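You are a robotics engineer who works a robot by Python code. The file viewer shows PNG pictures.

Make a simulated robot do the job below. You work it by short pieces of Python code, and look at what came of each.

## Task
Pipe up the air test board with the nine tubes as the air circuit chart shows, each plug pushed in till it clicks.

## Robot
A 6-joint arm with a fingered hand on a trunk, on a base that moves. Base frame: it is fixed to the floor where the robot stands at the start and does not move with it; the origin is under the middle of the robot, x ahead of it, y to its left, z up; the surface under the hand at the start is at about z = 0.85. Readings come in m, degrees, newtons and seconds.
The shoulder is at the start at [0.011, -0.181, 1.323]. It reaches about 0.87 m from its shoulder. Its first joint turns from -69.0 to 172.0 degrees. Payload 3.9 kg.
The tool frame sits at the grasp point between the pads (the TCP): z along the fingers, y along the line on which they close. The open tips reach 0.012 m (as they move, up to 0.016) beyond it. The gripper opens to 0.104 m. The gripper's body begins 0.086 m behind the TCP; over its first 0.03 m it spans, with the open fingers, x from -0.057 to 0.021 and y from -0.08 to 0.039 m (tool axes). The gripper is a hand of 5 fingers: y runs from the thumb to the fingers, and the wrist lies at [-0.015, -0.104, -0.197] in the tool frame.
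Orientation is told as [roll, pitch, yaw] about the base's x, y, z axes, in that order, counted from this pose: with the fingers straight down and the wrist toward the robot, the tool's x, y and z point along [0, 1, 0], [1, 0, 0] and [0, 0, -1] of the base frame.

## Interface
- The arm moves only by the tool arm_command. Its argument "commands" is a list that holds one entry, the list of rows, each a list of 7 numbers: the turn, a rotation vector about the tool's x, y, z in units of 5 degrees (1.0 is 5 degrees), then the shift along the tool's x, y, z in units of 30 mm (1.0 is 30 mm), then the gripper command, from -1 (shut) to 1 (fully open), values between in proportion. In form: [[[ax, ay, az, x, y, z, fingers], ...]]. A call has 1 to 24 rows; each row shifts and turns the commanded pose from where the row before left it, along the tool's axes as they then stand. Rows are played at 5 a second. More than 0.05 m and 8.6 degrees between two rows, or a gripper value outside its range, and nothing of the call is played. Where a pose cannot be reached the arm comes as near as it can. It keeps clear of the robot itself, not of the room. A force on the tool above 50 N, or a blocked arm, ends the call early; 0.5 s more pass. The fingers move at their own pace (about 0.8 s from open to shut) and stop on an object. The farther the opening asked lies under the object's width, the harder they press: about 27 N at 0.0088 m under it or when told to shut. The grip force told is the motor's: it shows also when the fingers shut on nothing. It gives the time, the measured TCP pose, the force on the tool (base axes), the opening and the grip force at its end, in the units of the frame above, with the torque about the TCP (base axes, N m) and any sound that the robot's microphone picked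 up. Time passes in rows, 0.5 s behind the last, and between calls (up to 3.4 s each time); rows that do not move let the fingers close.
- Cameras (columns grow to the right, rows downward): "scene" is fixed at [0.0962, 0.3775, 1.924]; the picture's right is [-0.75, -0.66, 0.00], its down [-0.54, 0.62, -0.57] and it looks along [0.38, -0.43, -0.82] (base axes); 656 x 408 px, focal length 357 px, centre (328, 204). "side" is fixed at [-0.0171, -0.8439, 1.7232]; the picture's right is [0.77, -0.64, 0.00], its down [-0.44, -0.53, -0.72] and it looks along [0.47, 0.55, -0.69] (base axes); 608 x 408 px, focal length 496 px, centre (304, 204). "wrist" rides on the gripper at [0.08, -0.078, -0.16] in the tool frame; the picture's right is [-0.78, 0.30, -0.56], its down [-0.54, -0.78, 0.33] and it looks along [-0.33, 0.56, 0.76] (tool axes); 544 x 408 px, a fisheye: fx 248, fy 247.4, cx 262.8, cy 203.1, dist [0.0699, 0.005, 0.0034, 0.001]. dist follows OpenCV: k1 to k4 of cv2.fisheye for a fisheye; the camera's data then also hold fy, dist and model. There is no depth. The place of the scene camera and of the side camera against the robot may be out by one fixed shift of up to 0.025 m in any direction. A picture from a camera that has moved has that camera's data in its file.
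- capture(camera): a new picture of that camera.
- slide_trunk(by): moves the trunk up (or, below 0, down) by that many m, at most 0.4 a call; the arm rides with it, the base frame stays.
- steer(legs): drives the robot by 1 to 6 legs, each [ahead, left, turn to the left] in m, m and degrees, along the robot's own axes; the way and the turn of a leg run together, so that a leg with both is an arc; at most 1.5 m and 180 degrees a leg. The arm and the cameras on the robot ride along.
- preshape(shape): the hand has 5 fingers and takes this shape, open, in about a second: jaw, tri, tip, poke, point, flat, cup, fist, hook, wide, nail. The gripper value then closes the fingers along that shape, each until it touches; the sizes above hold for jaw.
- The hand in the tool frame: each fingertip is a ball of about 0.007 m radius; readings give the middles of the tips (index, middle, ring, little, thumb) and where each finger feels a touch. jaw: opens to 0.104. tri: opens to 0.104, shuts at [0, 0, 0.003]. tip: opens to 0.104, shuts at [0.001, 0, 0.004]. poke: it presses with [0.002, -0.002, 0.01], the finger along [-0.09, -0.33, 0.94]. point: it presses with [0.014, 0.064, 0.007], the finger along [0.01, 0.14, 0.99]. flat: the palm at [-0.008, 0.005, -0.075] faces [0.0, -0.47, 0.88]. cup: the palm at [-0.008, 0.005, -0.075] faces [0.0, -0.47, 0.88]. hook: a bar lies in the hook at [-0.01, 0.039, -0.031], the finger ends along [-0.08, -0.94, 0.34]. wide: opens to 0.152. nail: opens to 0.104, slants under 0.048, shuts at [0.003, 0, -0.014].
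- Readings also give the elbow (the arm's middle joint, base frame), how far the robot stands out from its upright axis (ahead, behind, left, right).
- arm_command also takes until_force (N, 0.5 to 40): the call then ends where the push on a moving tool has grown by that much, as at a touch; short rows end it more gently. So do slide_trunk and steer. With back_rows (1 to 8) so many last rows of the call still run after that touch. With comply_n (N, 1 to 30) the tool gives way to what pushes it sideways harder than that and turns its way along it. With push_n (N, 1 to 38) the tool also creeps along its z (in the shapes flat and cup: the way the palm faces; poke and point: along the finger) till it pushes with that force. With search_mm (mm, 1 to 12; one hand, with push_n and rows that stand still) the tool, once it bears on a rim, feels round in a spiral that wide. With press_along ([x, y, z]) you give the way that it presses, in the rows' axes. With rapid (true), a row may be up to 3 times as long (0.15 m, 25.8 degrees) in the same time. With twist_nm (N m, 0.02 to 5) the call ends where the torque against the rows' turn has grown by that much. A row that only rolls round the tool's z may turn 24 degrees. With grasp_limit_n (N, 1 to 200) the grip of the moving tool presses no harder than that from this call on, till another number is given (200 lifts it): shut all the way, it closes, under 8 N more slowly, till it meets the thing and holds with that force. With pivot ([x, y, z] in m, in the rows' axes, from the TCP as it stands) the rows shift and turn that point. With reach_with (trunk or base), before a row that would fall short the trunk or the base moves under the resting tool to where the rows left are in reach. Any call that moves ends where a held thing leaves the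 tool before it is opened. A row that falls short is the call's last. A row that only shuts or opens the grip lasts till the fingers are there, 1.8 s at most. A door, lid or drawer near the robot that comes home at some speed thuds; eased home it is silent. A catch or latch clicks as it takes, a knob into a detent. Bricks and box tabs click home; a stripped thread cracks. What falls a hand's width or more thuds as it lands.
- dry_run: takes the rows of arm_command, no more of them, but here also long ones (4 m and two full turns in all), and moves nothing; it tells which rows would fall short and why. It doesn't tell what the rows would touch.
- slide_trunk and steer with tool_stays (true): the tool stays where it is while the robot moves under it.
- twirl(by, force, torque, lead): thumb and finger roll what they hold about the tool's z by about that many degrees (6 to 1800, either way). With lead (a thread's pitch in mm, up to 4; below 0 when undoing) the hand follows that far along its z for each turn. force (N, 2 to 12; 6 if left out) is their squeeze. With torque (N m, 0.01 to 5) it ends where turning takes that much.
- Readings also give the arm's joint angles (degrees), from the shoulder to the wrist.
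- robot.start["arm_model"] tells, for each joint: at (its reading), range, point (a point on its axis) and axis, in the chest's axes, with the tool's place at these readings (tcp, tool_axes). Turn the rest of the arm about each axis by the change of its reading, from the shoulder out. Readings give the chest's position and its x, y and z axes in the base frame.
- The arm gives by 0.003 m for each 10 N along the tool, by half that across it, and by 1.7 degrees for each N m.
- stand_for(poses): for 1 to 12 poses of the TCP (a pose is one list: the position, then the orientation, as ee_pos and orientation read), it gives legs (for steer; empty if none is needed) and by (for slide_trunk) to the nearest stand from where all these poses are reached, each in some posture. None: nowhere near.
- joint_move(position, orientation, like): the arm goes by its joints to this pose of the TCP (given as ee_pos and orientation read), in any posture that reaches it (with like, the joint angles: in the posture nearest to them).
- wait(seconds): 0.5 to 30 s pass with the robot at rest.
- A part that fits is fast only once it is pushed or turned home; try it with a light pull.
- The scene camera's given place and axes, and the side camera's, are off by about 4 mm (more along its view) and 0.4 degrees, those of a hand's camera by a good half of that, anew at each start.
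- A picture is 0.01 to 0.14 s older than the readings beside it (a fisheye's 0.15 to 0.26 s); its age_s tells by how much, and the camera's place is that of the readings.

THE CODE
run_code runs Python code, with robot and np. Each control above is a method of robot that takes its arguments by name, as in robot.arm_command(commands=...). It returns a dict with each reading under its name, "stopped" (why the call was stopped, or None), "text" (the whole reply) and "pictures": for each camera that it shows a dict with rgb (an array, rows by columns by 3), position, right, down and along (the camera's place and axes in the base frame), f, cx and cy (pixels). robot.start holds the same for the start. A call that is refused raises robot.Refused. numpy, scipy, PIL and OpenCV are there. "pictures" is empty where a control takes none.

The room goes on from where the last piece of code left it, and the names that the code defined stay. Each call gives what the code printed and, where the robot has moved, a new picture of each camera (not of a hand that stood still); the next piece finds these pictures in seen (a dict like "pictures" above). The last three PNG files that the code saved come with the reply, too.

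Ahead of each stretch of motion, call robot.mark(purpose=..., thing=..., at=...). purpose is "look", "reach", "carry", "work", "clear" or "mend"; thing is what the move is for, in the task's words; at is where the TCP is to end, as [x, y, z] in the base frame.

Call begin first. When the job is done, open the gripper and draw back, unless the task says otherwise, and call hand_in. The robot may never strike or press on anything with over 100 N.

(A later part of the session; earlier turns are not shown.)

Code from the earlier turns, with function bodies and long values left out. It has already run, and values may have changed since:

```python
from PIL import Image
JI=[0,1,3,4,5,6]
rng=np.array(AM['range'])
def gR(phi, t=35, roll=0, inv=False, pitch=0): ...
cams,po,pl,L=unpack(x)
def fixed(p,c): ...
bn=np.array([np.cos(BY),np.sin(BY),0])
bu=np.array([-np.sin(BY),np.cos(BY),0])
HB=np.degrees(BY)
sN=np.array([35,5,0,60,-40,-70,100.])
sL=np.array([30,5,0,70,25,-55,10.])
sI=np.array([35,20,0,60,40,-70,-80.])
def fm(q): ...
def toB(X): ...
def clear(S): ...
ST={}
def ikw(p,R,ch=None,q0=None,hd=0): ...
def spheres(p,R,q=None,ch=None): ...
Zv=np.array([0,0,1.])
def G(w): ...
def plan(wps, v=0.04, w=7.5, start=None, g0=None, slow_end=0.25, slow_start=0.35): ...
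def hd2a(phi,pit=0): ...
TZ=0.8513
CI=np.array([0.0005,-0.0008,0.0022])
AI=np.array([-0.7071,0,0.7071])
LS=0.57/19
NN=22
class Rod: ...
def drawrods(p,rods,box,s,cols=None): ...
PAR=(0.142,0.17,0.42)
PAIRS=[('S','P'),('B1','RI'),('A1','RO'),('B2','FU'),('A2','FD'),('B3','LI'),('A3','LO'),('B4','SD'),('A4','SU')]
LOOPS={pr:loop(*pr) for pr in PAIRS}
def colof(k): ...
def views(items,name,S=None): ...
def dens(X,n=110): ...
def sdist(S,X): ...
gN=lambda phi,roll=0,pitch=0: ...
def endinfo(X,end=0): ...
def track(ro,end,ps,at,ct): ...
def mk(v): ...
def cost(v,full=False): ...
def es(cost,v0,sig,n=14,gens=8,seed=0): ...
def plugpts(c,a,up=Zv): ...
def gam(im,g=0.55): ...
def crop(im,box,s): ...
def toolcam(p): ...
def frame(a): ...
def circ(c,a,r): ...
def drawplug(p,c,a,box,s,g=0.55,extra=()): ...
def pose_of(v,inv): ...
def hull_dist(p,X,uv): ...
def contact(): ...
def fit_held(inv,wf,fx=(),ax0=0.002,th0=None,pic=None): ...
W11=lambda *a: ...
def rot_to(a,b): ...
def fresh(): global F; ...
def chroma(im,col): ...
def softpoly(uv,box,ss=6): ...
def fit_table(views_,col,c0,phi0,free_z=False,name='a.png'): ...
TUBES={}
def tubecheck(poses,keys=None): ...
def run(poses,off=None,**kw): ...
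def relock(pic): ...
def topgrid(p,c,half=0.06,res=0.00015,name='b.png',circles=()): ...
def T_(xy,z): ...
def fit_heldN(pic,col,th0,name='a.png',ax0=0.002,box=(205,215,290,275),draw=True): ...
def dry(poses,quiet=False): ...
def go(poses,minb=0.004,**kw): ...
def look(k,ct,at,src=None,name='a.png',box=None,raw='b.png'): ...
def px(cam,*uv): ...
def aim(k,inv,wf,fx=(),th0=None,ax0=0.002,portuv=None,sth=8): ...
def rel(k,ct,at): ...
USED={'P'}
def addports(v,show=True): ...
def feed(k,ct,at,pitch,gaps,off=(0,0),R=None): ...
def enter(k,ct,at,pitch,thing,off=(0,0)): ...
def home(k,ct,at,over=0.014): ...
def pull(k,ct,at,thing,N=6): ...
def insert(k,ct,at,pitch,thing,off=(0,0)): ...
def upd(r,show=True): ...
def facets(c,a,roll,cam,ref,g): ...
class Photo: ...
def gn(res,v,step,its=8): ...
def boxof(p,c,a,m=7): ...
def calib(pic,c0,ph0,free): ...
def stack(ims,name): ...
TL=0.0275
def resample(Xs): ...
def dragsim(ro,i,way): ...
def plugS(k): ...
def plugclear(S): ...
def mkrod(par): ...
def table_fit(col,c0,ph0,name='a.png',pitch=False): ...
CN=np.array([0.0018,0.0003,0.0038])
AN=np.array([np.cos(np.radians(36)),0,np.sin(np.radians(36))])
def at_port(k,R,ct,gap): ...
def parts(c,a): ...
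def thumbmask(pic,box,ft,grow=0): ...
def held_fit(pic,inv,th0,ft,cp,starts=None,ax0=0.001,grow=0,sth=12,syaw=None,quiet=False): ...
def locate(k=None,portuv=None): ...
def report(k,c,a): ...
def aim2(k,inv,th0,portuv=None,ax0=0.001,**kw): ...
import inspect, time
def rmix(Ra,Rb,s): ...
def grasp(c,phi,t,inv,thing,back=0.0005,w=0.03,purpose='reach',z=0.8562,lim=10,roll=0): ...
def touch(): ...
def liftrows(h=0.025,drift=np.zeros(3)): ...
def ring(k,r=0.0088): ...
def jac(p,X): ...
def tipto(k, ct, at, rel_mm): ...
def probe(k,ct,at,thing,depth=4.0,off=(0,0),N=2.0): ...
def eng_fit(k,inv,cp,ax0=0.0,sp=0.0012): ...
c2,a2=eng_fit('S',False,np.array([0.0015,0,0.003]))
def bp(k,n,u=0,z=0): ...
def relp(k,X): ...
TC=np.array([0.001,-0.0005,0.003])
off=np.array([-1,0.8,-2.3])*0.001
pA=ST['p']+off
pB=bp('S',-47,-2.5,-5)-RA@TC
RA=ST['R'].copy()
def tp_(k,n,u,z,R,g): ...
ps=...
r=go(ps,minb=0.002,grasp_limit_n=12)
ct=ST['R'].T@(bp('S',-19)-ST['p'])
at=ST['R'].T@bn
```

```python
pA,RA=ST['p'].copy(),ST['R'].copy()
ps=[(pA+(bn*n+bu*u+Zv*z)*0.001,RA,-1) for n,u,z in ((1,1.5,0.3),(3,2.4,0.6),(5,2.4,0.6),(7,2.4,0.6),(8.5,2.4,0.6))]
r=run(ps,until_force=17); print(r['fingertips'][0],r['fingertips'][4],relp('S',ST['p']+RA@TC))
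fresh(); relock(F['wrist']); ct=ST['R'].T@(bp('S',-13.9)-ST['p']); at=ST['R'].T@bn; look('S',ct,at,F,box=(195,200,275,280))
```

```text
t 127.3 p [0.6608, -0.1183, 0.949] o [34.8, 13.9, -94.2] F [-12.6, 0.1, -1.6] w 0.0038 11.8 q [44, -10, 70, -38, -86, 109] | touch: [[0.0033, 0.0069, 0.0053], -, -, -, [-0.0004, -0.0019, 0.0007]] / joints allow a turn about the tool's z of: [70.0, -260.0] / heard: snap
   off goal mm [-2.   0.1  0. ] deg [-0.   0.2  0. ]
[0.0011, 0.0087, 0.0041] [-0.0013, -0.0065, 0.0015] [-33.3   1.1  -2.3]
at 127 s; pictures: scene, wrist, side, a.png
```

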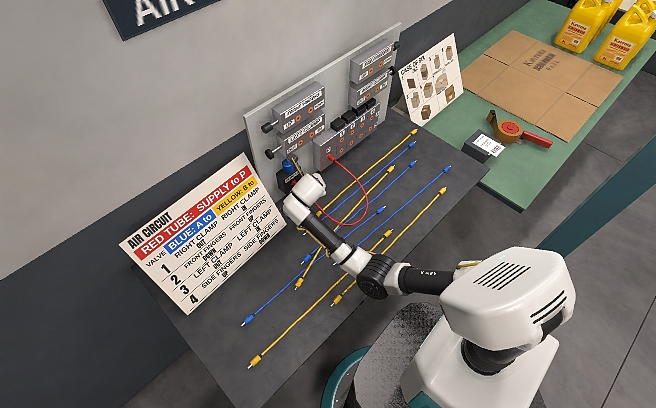

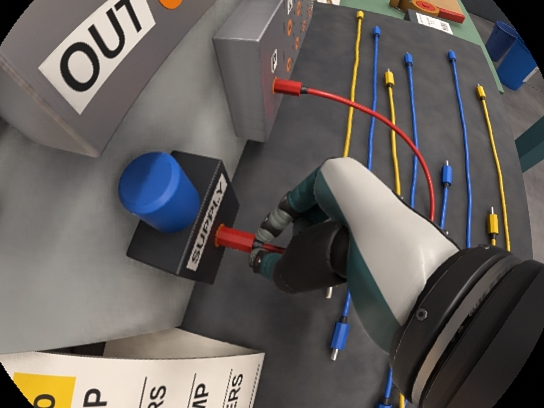

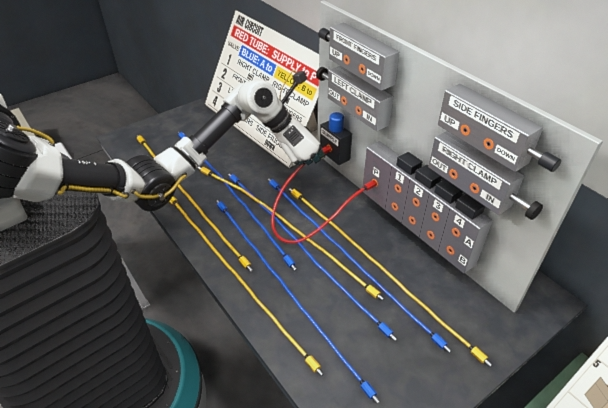

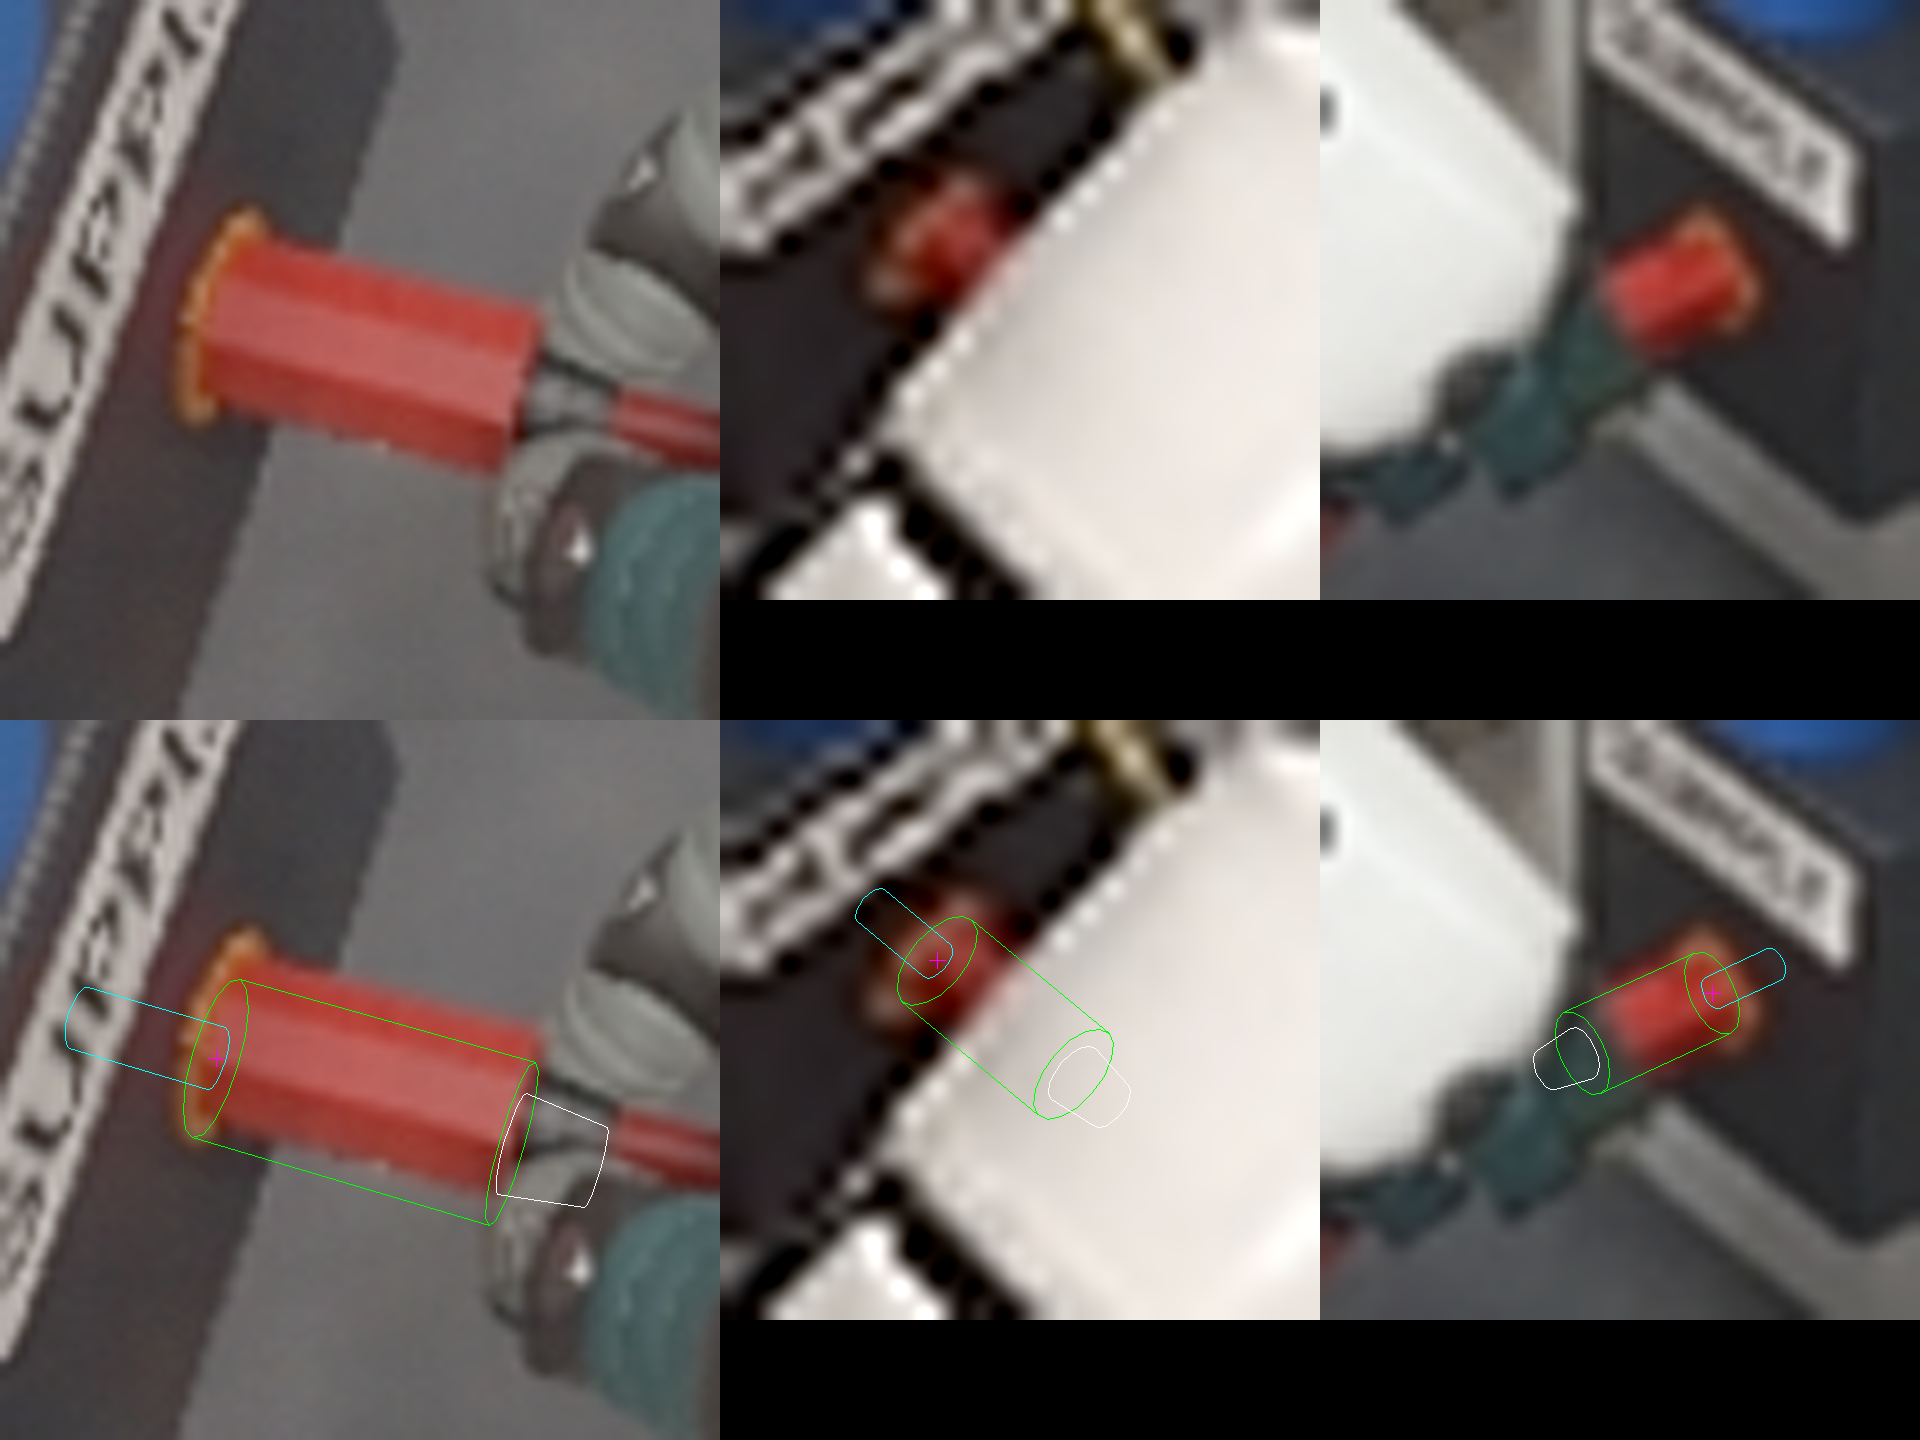

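```python
USED.add('S'); locate('S',px('wrist',(222,316)))
print('axis point in tool',ST['R'].T@(bp('S',-33.3)-ST['p']), relp('S',ST['p']+ST['R']@TC))
def endmom(ro,end):
    # moment of the tube on the held plug, in units of w*m^2
    i,j=(0,1) if end==0 else (NN-1,NN-2); fi=1e5*(ro.X[i]-ro.fix[i]); return np.cross(ro.X[i]-ro.X[j],fi)
def settle(ro,n=25):
    for i in range(n): ro.step()
    return ro
for pr in PAIRS:
    for end in (0,1):
        out=[]
        for pit in (0,15,30,45):
            ro=LOOPS[pr].copy(); e0=0 if np.linalg.norm(ro.X[0]-po[pr[end]])<0.05 else 1
            a=hd2a(HB,pit); ro.hold(e0,po[pr[end]]-a*TL,a); settle(ro,14); M=endmom(ro,e0)*1000
            out.append('%d:(%.1f,%.1f)'%(pit,-M@bu,M[2]))
        print(pr[end],'(other',pr[1-end],')',' '.join(out))
```

```text
hand [ 0.6608 -0.1163  0.9488] shift [-0.   2.  -0.2] ['S']
axis point in tool [0.0029 0.0019 0.0005] [-33.4   3.1  -2.5]
S (other P ) 0:(26.4,-12.5) 15:(17.3,-12.8) 30:(5.6,-12.0) 45:(-10.0,-9.9)
P (other S ) 0:(26.8,12.7) 15:(17.7,13.0) 30:(6.0,12.3) 45:(-9.6,10.3)
B1 (other RI ) 0:(25.5,5.8) 15:(17.4,8.6) 30:(8.7,10.4) 45:(-13.2,7.9)
RI (other B1 ) 0:(30.1,6.4) 15:(23.5,9.1) 30:(17.4,10.5) 45:(12.1,9.8)
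A1 (other RO ) 0:(34.0,-4.4) 15:(27.2,-1.0) 30:(19.1,1.6) 45:(10.3,3.2)
RO (other A1 ) 0:(24.9,14.2) 15:(20.4,16.8) 30:(17.5,17.1) 45:(15.6,14.3)
B2 (other FU ) 0:(2.2,-24.3) 15:(-8.8,-28.5) 30:(-19.7,-31.0) 45:(-29.1,-30.6)
FU (other B2 ) 0:(43.4,11.5) 15:(33.6,7.0) 30:(23.7,3.3) 45:(14.0,0.7)
A2 (other FD ) 0:(17.4,-12.4) 15:(8.4,-15.4) 30:(-1.1,-17.1) 45:(-10.2,-17.0)
FD (other A2 ) 0:(34.2,-0.5) 15:(26.2,-3.7) 30:(18.5,-5.9) 45:(11.4,-6.5)
B3 (other LI ) 0:(19.9,-15.8) 15:(12.0,-18.5) 30:(3.7,-19.7) 45:(-11.3,-17.6)
LI (other B3 ) 0:(36.1,4.1) 15:(29.0,1.4) 30:(21.7,-0.5) 45:(14.1,-1.2)
A3 (other LO ) 0:(22.4,-19.7) 15:(15.5,-21.6) 30:(8.1,-21.9) 45:(0.4,-20.1)
LO (other A3 ) 0:(36.2,11.1) 15:(29.7,9.0) 30:(22.4,7.1) 45:(14.4,5.5)
B4 (other SD ) 0:(15.4,0.6) 15:(3.7,0.8) 30:(-8.6,1.0) 45:(-20.9,1.0)
SD (other B4 ) 0:(26.4,0.5) 15:(14.4,0.8) 30:(2.0,1.3) 45:(-10.3,1.8)
A4 (other SU ) 0:(25.5,-1.0) 15:(15.3,-2.1) 30:(4.4,-2.9) 45:(-6.7,-3.2)
SU (other A4 ) 0:(20.6,-3.7) 15:(9.8,-5.7) 30:(-0.9,-8.2) 45:(-9.3,-11.6)
at 127 s; pictures: none, as the robot has not moved
```

```python
print(rng[JI])
def pose_at(k,lean,roll,inv,n=-23):
    R=gR(HB,lean,roll,inv); return bp(k,n)-R@TC,R
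def reach_path(k,lean,roll,inv,ch):
    # follow the arm's posture from the unrolled pose to the rolled one
    q=(sI if inv else sN).copy(); e=0
    for r_ in np.linspace(0,roll,5):
        p,R=pose_at(k,lean,r_,inv); q,e=ikw(p,R,ch,q)
    return p,R,q,e
for k in ('LO','LI','FU','FD'):
    for cy in (0.108,0.0,-0.08):
        ch=np.array([-0.017,cy,1.232]); row=[]
        for roll in (0,30,45,60,80):
            p,R,q,e=reach_path(k,33,roll,False,ch); row.append('%d:%s%s c%d'%(roll,fm(q),'' if e<1e-3 else 'X',clear(spheres(p,R,q,ch))[0]*1000))
        print(k,cy,' | '.join(row))
```

```text
[[ -66.  170.]
 [ -23.  147.]
 [   2.  144.]
 [-164.  164.]
 [-115.  115.]
 [-172.  172.]]
LO 0.108 0:[60, -8, 69, -46, -96, 93] c23 | 30:[63, 2, 75, -11, -109, 104] c23 | 45:[62, 8, 77, 9, -112, 114] c23 | 60:[60, 15, 79, 30, -110, 125] c23 | 80:[56, 24, 79, 55, -101, 135] c23
LO 0.0 0:[61, -21, 62, -57, -97, 100] c23 | 30:[63, -12, 74, -23, -109, 109] c23 | 45:[62, -6, 79, -4, -113, 118] c23 | 60:[59, 1, 84, 16, -112, 129] c23 | 80:[53, 10, 88, 43, -104, 142] c23
LO -0.08 0:[64, -23, 54, -62, -98, 108]X c23 | 30:[64, -22, 69, -31, -107, 114] c23 | 45:[62, -17, 76, -13, -110, 121] c23 | 60:[59, -11, 83, 5, -111, 130] c23 | 80:[53, -3, 90, 31, -104, 143] c23
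LI 0.108 0:[59, -2, 70, -41, -96, 90] c23 | 30:[63, 8, 74, -6, -108, 103] c23 | 45:[63, 15, 75, 14, -110, 112] c23 | 60:[62, 22, 75, 35, -108, 122] c23 | 80:[58, 29, 72, 59, -100, 130] c23
LI 0.0 0:[60, -15, 67, -52, -97, 95] c23 | 30:[62, -6, 76, -18, -110, 106] c23 | 45:[61, 1, 80, 2, -113, 116] c23 | 60:[59, 8, 84, 23, -112, 128] c23 | 80:[54, 17, 86, 50, -103, 140] c23
LI -0.08 0:[61, -23, 61, -59, -98, 102]X c23 | 30:[62, -16, 73, -27, -109, 110] c23 | 45:[61, -10, 79, -8, -112, 118] c23 | 60:[58, -4, 85, 12, -113, 129] c23 | 80:[53, 5, 90, 39, -105, 143] c23
FU 0.108 0:[73, -8, 63, -46, -103, 88] c23 | 30:[77, 2, 67, -12, -115, 103] c23 | 45:[76, 8, 70, 7, -115, 114]X c23 | 60:[74, 14, 73, 28, -115, 126]X c23 | 80:[69, 23, 75, 54, -110, 139] c23
FU 0.0 0:[74, -20, 57, -54, -104, 96] c23 | 30:[77, -11, 66, -22, -115, 108]X c23 | 45:[75, -6, 72, -3, -115, 119]X c23 | 60:[72, 1, 79, 17, -115, 131]X c23 | 80:[66, 10, 85, 44, -112, 147] c23
FU -0.08 0:[78, -23, 47, -57, -105, 105]X c23 | 30:[78, -20, 61, -27, -114, 114] c23 | 45:[76, -16, 69, -10, -115, 123]X c23 | 60:[72, -10, 78, 8, -115, 133]X c23 | 80:[66, -2, 87, 33, -112, 149] c23
FD 0.108 0:[72, -2, 65, -41, -102, 85] c23 | 30:[77, 8, 66, -8, -114, 100] c23 | 45:[78, 14, 67, 11, -115, 111]X c23 | 60:[76, 20, 68, 31, -115, 121]X c23 | 80:[72, 28, 68, 56, -109, 133] c23
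FD 0.0 0:[73, -14, 62, -51, -104, 91] c23 | 30:[76, -5, 69, -18, -115, 105]X c23 | 45:[75, 1, 73, 2, -115, 116]X c23 | 60:[72, 7, 78, 23, -115, 130]X c23 | 80:[67, 17, 83, 50, -111, 145] c23
FD -0.08 0:[75, -23, 55, -56, -105, 98] c23 | 30:[76, -15, 66, -24, -115, 110]X c23 | 45:[75, -10, 73, -6, -115, 120]X c23 | 60:[72, -4, 80, 14, -115, 132]X c23 | 80:[65, 5, 87, 40, -113, 148] c23
at 127 s; pictures: none, as the robot has not moved
```

```python
pA,RA=ST['p'].copy(),ST['R'].copy()
robot.mark(purpose='work',thing='light pull on the red plug in SUPPLY',at=(pA-bn*0.004).tolist())
r=run([(pA-bn*0.001*s_,RA,-1) for s_ in (3.2,6,8)]); print('pull N %.1f'%(np.array(r['wrist_force'])@bn),relp('S',ST['p']+RA@TC))
fresh(); relock(F['wrist']); ct=ST['R'].T@(bp('S',-13.9)-ST['p']); at=ST['R'].T@bn; look('S',ct,at,F,box=(195,200,275,280))
```

```text
t 128.3 p [0.6591, -0.1191, 0.9503] o [35.3, 14.0, -93.9] F [1.9, -0.6, -1.3] w 0.0035 11.6 q [43, -11, 73, -38, -86, 108] | touch: [[0.0028, 0.0062, 0.0031], -, -, -, [0.001, -0.0021, 0.0004]] / joints allow a turn about the tool's z of: [70.0, -270.0]
   off goal mm [ 6.3 -3.3  1.5] deg [ 0.1 -0.7  0.3]
pull N 1.9 [-35.    0.2  -1. ]
at 128 s; pictures: scene, wrist, side, a.png
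```

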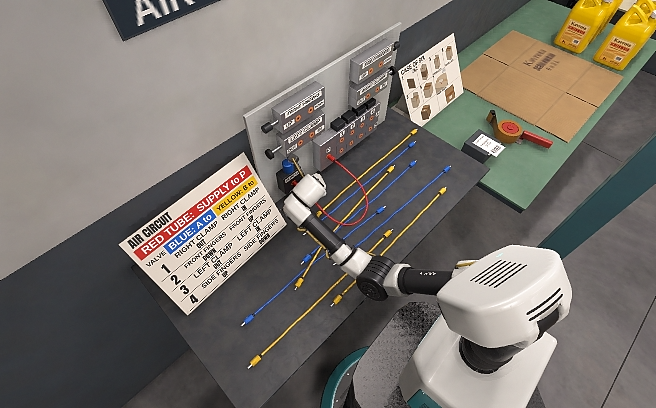

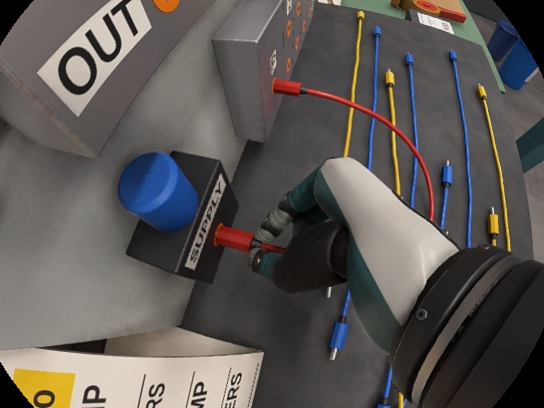

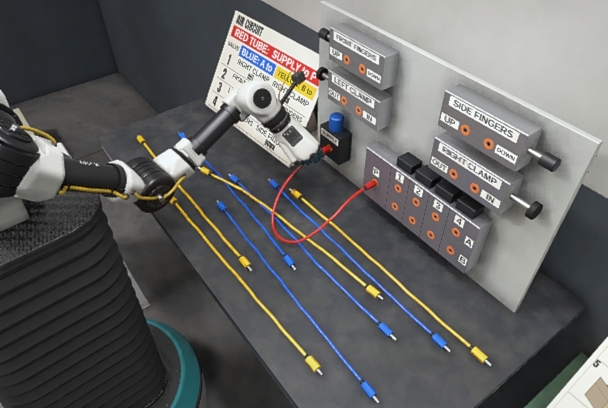

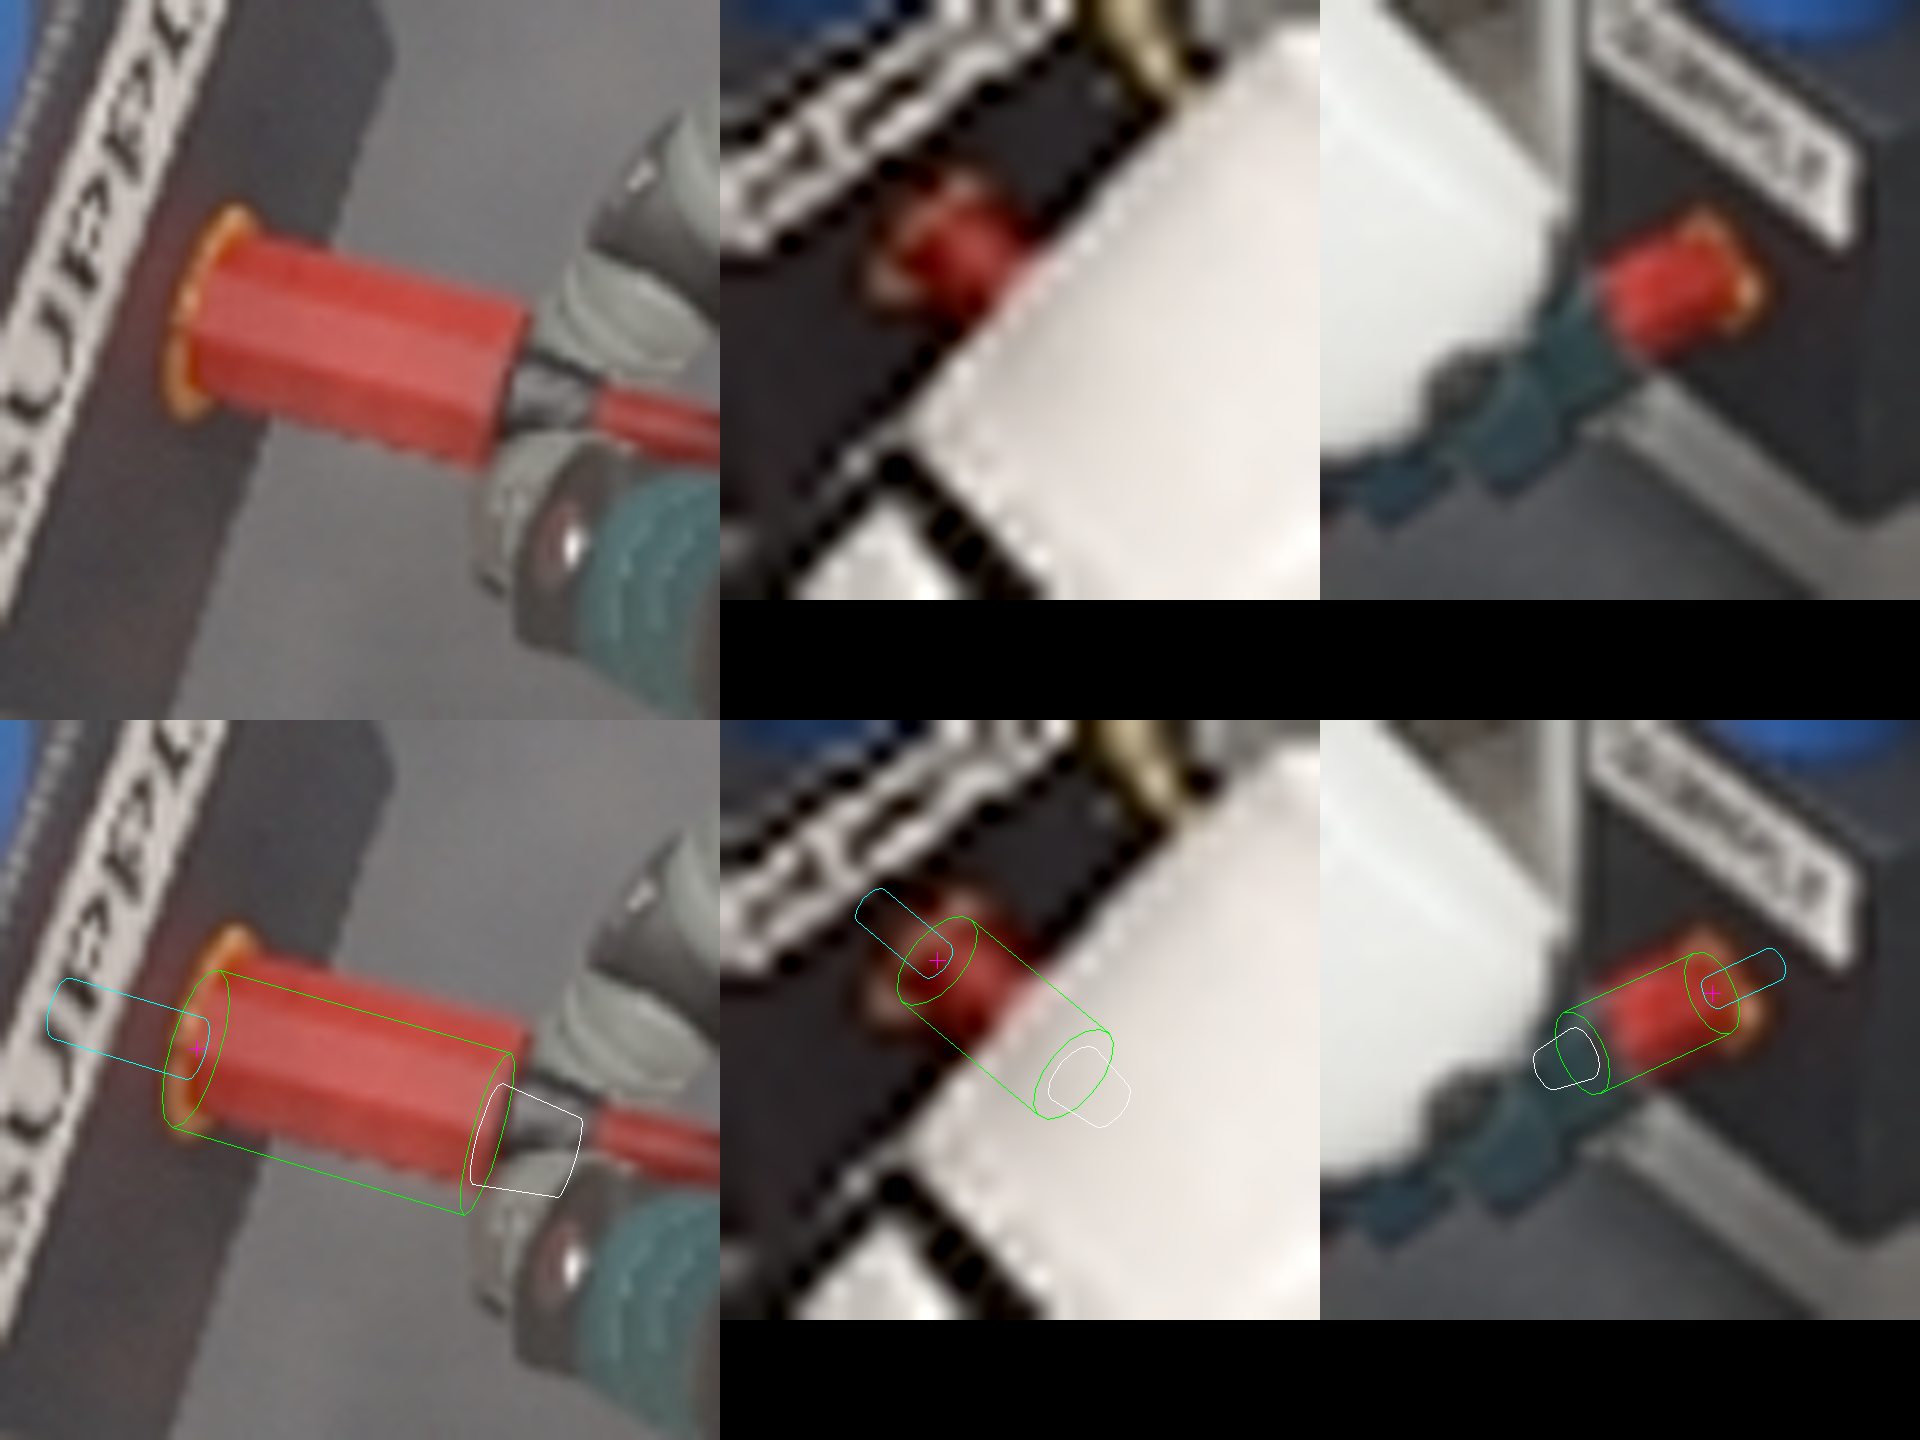

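```python
def pk(c,ph,lean,inv):
    R=gR(ph,lean,0,inv); return np.r_[c[:2],0.8575]-R@TC,R
jobs=[('Y2_R',pk(pl['Y2_R'],-90,45,True),sL),('B2_R',pk(pl['B2_R'],-94,45,True),sL),('Y3_R',pk(pl['Y3_R'],-94,45,True),sL),('B3_R',pk(pl['B3_R'],-94,45,True),sL),('Y1_R',pk(pl['Y1_R'],-94,45,True),sL),('Y4_R',pk(pl['Y4_R'],-94,45,True),sL),('B4_R',pk(pl['B4_R'],-94,45,True),sL),
 ('L.48,-.03',pk([0.48,-0.03],85,39,False),sL),('L.40,-.03',pk([0.40,-0.03],95,39,False),sL),('L.55,.02',pk([0.55,0.02],70,39,False),sL)]
for k in ('B1','B3','A3','B4'): jobs.append((k+' I',pose_at(k,45,0,True,-20),sI))
for k,ro in (('LO',25),('LI',45),('FU',45),('FD',50),('RO',0),('RI',-35),('RI',35),('SD',0)): jobs.append(('%s N%d'%(k,ro),pose_at(k,40,ro,False,-20),sN))
for nm,(p_,R_),sd in jobs:
    row=[]
    for cy in (0.108,0.03,-0.03,-0.09):
        q,e=ikw(p_,R_,np.array([-0.017,cy,1.232]),sd); row.append('%-34s'%(str(fm(q))+('' if e<1e-3 else 'X')))
    print('%-10s'%nm,*row)
```

```text
Y2_R       [16, 32, 81, -8, -54, -9]          [15, 22, 89, -18, -61, -10]        [15, 13, 93, -26, -65, -11]        [15, 2, 94, -36, -66, -13]        
B2_R       [10, 43, 78, 0, -49, -3]           [7, 36, 90, -9, -59, 0]            [7, 27, 96, -16, -65, -3]          [8, 17, 100, -25, -69, -6]        
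Y3_R       [-10, -10, 121, -47, -66, -15]     [-12, -23, 118, -65, -54, -19]X    [-15, -23, 115, -83, -42, -15]X    [-21, -23, 110, -108, -32, 0]X    
B3_R       [5, 6, 107, -35, -70, -10]         [5, -10, 106, -49, -67, -13]       [4, -22, 103, -61, -63, -12]       [3, -23, 100, -74, -59, -9]X      
Y1_R       [59, 38, 12, 8, -20, -44]X         [55, 34, 16, -5, -23, -27]X        [39, 32, 45, -8, -38, -16]         [31, 28, 60, -13, -47, -11]       
Y4_R       [-34, 63, 107, -9, -51, 40]X       [-44, 69, 119, -15, -62, 54]X      [-32, 46, 125, -20, -70, 27]       [-23, 20, 128, -30, -72, 4]       
B4_R       [-41, 82, 82, -8, -29, 62]X        [-45, 84, 98, -8, -44, 64]X        [-37, 72, 109, -8, -56, 49]        [-23, 49, 116, -13, -66, 24]      
L.48,-.03  [5, 9, 116, 35, -73, 25]           [6, -11, 116, 19, -77, 18]         [7, -23, 113, 8, -76, 12]X         [7, -23, 110, -3, -73, 7]X        
L.40,-.03  [-6, 19, 127, 47, -72, 23]         [-3, -7, 127, 29, -84, 12]         [-3, -23, 125, 15, -86, 1]X        [-2, -23, 123, 2, -86, -7]X       
L.55,.02   [13, -11, 105, 7, -67, 31]         [13, -23, 101, -5, -63, 27]X       [13, -23, 97, -15, -60, 26]X       [13, -23, 95, -24, -57, 26]X      
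B1 I       [69, 34, 21, 67, -79, -139]X       [46, 32, 63, 70, -77, -114]        [41, 26, 74, 64, -76, -106]        [38, 20, 82, 56, -77, -100]       
B3 I       [58, 40, 39, 76, -92, -135]X       [80, 35, 3, 63, -78, -150]X        [52, 35, 51, 72, -79, -123]        [43, 32, 68, 70, -77, -111]       
A3 I       [76, 39, 18, 64, -93, -142]X       [71, 37, 27, 67, -85, -134]X       [54, 37, 57, 72, -83, -115]        [46, 33, 73, 69, -81, -105]       
B4 I       [61, 42, 35, 75, -102, -142]X      [55, 41, 43, 77, -85, -131]X       [77, 36, 9, 65, -79, -147]X        [50, 35, 54, 73, -79, -121]       
LO N25     [59, -1, 79, -20, -103, 105]       [59, -12, 77, -30, -103, 108]      [59, -19, 74, -36, -102, 111]      [60, -23, 69, -42, -100, 116]X    
LI N45     [59, 14, 81, 12, -107, 117]        [58, 3, 84, 2, -109, 119]          [58, -6, 84, -7, -109, 120]        [58, -14, 82, -15, -108, 122]     
FU N45     [73, 7, 76, 4, -115, 118]X         [72, -4, 78, -5, -115, 120]X       [72, -12, 76, -12, -115, 123]X     [73, -19, 73, -17, -113, 126]     
FD N50     [73, 15, 74, 16, -114, 120]        [72, 5, 79, 8, -115, 123]X         [71, -3, 80, 1, -115, 125]X        [71, -11, 79, -7, -115, 127]X     
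RO N0      [61, 29, 58, -12, -74, 87]         [56, 22, 70, -18, -84, 89]         [54, 15, 76, -24, -88, 90]         [54, 7, 80, -32, -91, 91]         
RI N-35    [51, 29, 52, -45, -50, 94]         [47, 23, 65, -48, -59, 91]         [45, 16, 71, -53, -65, 90]         [44, 9, 75, -60, -68, 89]         
RI N35     [83, 37, 28, 15, -79, 80]X         [73, 34, 47, 17, -88, 92]          [64, 31, 64, 17, -96, 101]         [60, 26, 75, 14, -102, 106]       
SD N0      [83, 31, 37, -15, -71, 78]         [73, 26, 59, -16, -84, 81]         [69, 20, 68, -21, -91, 83]         [67, 14, 73, -27, -96, 84]
at 128 s; pictures: none, as the robot has not moved
```

```python
for k in ('B3','A3','B2','A2','B4','B1'):
    for ro_ in (-25,-35,-45):
        row=[]
        for cy in (0.108,0.07,0.04,0.0):
            ch=np.array([-0.017,cy,1.232]); p_,R_,q,e=reach_path(k,45,ro_,True,ch); row.append('%-36s'%(str(fm(q))+('' if e<1e-3 else 'X')))
        print(k,ro_,*row,'clear %d'%(clear(spheres(p_,R_,q,ch))[0]*1000))
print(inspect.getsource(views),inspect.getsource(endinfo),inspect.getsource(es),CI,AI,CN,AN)
TUBES['R']=LOOPS[('S','P')]
Image.fromarray(np.hstack([drawrods(fixed(F['side'],'side'),[TUBES[k].X for k in ('Y2','B2','B3','Y1','B1','R')],(120,110,500,408),2),np.vstack([drawrods(fixed(F['scene'],'scene'),[TUBES[k].X for k in ('Y2','B2','B3','Y1','B1','R')],(230,110,470,408),2)])])).save('a.png')
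```

```text
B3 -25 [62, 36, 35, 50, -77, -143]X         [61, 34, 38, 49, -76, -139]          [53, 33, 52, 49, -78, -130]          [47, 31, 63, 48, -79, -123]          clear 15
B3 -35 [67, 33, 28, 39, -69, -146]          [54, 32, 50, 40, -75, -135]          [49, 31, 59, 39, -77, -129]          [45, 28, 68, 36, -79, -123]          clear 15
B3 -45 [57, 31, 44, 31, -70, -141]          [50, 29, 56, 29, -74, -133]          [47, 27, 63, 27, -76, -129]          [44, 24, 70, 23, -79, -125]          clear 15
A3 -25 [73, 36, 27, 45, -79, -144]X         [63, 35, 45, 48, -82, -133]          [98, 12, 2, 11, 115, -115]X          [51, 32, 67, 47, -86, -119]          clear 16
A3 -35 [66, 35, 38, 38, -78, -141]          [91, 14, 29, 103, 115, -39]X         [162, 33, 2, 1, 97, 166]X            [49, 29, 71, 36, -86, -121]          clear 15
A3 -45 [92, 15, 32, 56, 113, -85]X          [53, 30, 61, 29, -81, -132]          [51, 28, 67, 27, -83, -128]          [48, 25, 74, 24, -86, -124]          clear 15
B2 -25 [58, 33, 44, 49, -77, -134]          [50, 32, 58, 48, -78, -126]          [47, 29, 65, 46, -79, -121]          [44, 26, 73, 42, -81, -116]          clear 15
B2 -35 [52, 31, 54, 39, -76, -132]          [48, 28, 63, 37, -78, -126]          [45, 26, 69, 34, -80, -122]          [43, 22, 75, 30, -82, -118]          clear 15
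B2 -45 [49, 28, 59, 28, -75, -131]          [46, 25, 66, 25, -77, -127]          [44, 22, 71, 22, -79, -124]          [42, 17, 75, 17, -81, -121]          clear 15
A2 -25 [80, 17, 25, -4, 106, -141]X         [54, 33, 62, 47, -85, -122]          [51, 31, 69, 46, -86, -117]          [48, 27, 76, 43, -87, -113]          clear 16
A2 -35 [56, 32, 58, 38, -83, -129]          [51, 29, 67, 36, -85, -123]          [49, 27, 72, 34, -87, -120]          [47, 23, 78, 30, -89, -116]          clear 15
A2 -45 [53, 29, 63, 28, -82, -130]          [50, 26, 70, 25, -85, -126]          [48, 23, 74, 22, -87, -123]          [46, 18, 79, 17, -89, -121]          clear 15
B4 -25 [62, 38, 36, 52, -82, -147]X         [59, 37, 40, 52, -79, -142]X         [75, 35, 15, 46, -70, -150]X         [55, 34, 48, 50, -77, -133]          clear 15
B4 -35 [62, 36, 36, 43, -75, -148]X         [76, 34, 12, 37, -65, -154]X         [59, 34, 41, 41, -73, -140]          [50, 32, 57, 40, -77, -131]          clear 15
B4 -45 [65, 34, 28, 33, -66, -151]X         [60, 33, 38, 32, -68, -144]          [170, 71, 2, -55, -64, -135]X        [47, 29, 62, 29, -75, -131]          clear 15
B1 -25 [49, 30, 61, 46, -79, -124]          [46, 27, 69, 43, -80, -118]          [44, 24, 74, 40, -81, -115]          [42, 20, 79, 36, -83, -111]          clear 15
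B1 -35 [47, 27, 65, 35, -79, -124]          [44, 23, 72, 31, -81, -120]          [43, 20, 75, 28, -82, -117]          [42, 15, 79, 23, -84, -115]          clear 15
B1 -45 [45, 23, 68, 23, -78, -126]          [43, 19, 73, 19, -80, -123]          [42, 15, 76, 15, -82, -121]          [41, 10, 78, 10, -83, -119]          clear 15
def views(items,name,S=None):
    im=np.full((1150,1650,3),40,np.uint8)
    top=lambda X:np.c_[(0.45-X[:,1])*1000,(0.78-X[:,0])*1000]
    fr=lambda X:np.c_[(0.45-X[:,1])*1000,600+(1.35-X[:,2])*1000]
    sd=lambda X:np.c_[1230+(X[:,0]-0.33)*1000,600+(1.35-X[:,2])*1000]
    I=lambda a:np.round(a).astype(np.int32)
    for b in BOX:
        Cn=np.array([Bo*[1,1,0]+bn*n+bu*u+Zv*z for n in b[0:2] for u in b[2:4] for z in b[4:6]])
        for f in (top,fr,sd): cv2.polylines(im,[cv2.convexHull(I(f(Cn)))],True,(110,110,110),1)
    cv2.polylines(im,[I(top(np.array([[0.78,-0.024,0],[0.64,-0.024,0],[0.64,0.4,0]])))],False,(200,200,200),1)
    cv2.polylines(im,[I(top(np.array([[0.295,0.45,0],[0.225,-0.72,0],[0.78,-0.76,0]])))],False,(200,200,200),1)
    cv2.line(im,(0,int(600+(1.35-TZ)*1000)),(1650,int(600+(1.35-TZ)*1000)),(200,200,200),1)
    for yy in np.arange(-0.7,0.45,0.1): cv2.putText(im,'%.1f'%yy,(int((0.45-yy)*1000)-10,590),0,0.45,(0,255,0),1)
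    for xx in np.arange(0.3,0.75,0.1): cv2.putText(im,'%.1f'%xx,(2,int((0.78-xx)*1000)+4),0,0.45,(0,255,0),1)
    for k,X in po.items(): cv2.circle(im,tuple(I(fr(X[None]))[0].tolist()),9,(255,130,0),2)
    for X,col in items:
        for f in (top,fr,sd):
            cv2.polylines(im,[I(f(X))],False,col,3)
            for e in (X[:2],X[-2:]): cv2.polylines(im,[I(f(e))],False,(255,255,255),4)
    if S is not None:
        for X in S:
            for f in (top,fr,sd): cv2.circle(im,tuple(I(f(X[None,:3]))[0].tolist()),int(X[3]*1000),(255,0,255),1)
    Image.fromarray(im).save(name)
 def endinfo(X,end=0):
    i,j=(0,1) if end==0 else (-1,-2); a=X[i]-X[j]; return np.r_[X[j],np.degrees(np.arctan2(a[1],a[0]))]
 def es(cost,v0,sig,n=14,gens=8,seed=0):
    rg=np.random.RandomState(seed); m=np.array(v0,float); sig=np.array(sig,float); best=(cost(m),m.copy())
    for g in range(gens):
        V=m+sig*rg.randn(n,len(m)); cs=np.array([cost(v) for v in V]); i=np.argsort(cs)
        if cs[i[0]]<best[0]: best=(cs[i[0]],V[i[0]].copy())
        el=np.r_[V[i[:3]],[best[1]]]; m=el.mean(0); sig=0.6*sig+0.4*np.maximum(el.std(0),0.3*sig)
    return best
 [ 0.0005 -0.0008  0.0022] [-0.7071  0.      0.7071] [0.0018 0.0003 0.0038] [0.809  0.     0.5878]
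at 128 s; pictures: a.png
```

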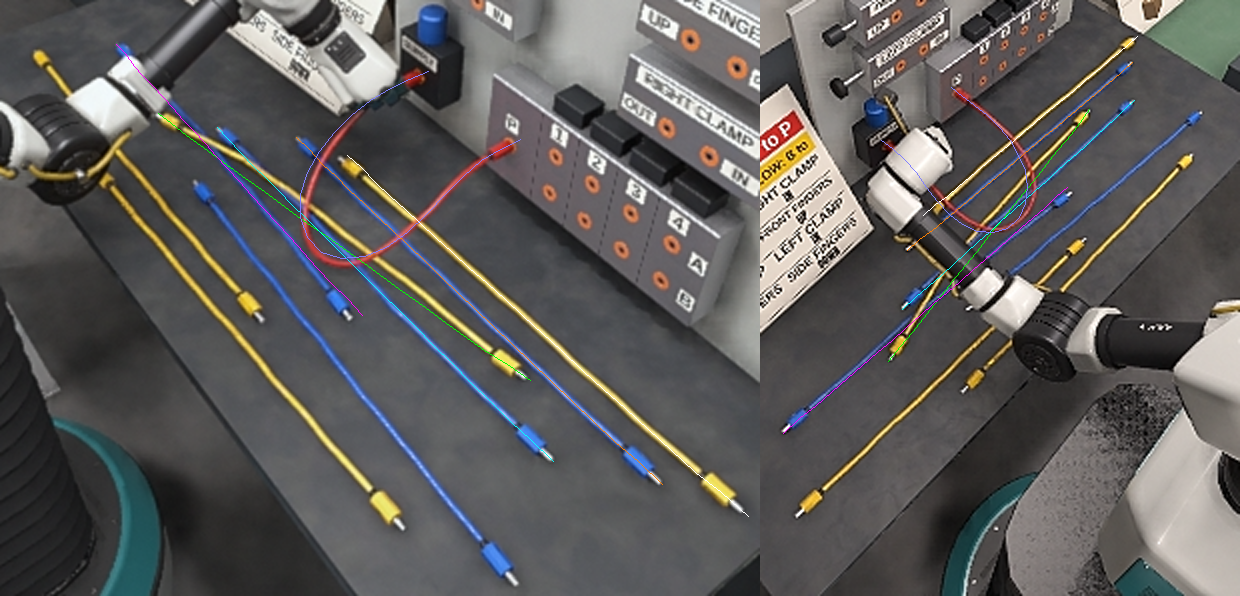

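```python
from scipy.interpolate import CubicSpline
def rod_from(P2):
    # P2: points from the left plug's centre to the right plug's centre
    P2=np.array(P2,float); s=np.r_[0,np.cumsum(np.linalg.norm(np.diff(P2,axis=0),axis=1))]; cs=CubicSpline(s,P2,bc_type='natural')
    Y=cs(s[-1]/2+(np.arange(NN)-(NN-1)/2)*LS); X=np.c_[Y[:,:2],np.full(NN,TZ+0.003)]; X[[0,1,-2,-1],2]=TZ+0.007
    if P2.shape[1]==3: X[:,2]=np.maximum(Y[:,2],X[:,2])
    return Rod(X,*PAR)
TUBES['Y2']=rod_from([(0.458,0.104),(0.478,0.03),(0.492,-0.05),(0.501,-0.15),(0.508,-0.25),(0.513,-0.35),(0.514,-0.462)])
def simcarry(ro,end,ps,at,ct,show=True,par=None):
    ro=ro.copy() if par is None else Rod(ro.X.copy(),*par) if not ro.fix else ro.copy()
    i,j=(0,1) if end==0 else (NN-1,NN-2); c0=ro.X[j].copy(); a0_=(ro.X[i]-ro.X[j])/LS; out=[]; tr=[]
    for p,R,g in ps:
        c1=p+R@ct; a1=R@at; n=int(max(1,np.ceil(max(np.linalg.norm(c1-c0),np.linalg.norm(a1-a0_)*0.08)/0.006)))
        for k in range(1,n+1):
            a=a0_+(a1-a0_)*k/n; ro.hold(end,c0+(c1-c0)*k/n,a/np.linalg.norm(a)); ro.step()
        ro.step(); c0,a0_=c1,a1; M=endmom(ro,end)*1000; y=R[:,1]; sg=1 if at[0]>0 else -1
        out.append((sg*M@y,M@np.cross(a1,y))); tr.append(ro.X.copy())
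    settle(ro,6); out=np.array(out)
    if show: print('pivot moment',out[:,0].round(0).astype(int).tolist(),'\nother',out[:,1].round(0).astype(int).tolist(),'\nfree end',endinfo(ro.X,1-end).round(3))
    return ro,np.array(tr)
def carry_to(k,p0,R0_,lean,roll,inv,ct,at,mids,gap=0.005,v=0.03,w=7,h=0.022):
    Rf=gR(HB,lean,roll,inv); pf=po[k]-bn*gap-Rf@(ct+at*TL)
    L=[(p0+Zv*z,R0_,-1) for z in (0.002,0.007,0.015,h)]
    return L+plan([(np.array(m[0],float),m[1],-1) for m in mids]+[(pf-bn*0.018,Rf,-1),(pf,Rf,-1)],v=v,w=w,start=L[-1][:2],g0=-1,slow_start=0.5)
pG,RG=pk(pl['Y2_R'],-90,45,True)
for mids in ([((0.53,-0.48,0.915),gR(-65,45,-12,True)),((0.60,-0.48,0.935),gR(-15,45,-38,True))],):
    ps=carry_to('B3',pG,RG,45,-45,True,CI,AI,mids); print(len(ps))
    ro,tr=simcarry(TUBES['Y2'],1,ps,AI,CI)
views([(TUBES[k].X,{'R':(255,60,60),'Y':(255,220,0),'B':(80,130,255)}[k[0]]) for k in TUBES]+[(X,(0,200,0)) for X in tr[3::3]]+[(ro.X,(255,255,255))],'a.png')
```

```text
20
pivot moment [8, 10, 13, 15, 16, 17, 17, 17, 16, 15, 14, 12, 10, 8, 5, 3, 0, -3, -4, -4] 
other [1, 2, 1, 1, -2, -7, -11, -15, -19, -22, -26, -29, -32, -35, -37, -40, -42, -43, -43, -42] 
free end [ 0.469  0.012  0.858 90.209]
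at 128 s; pictures: a.png
```

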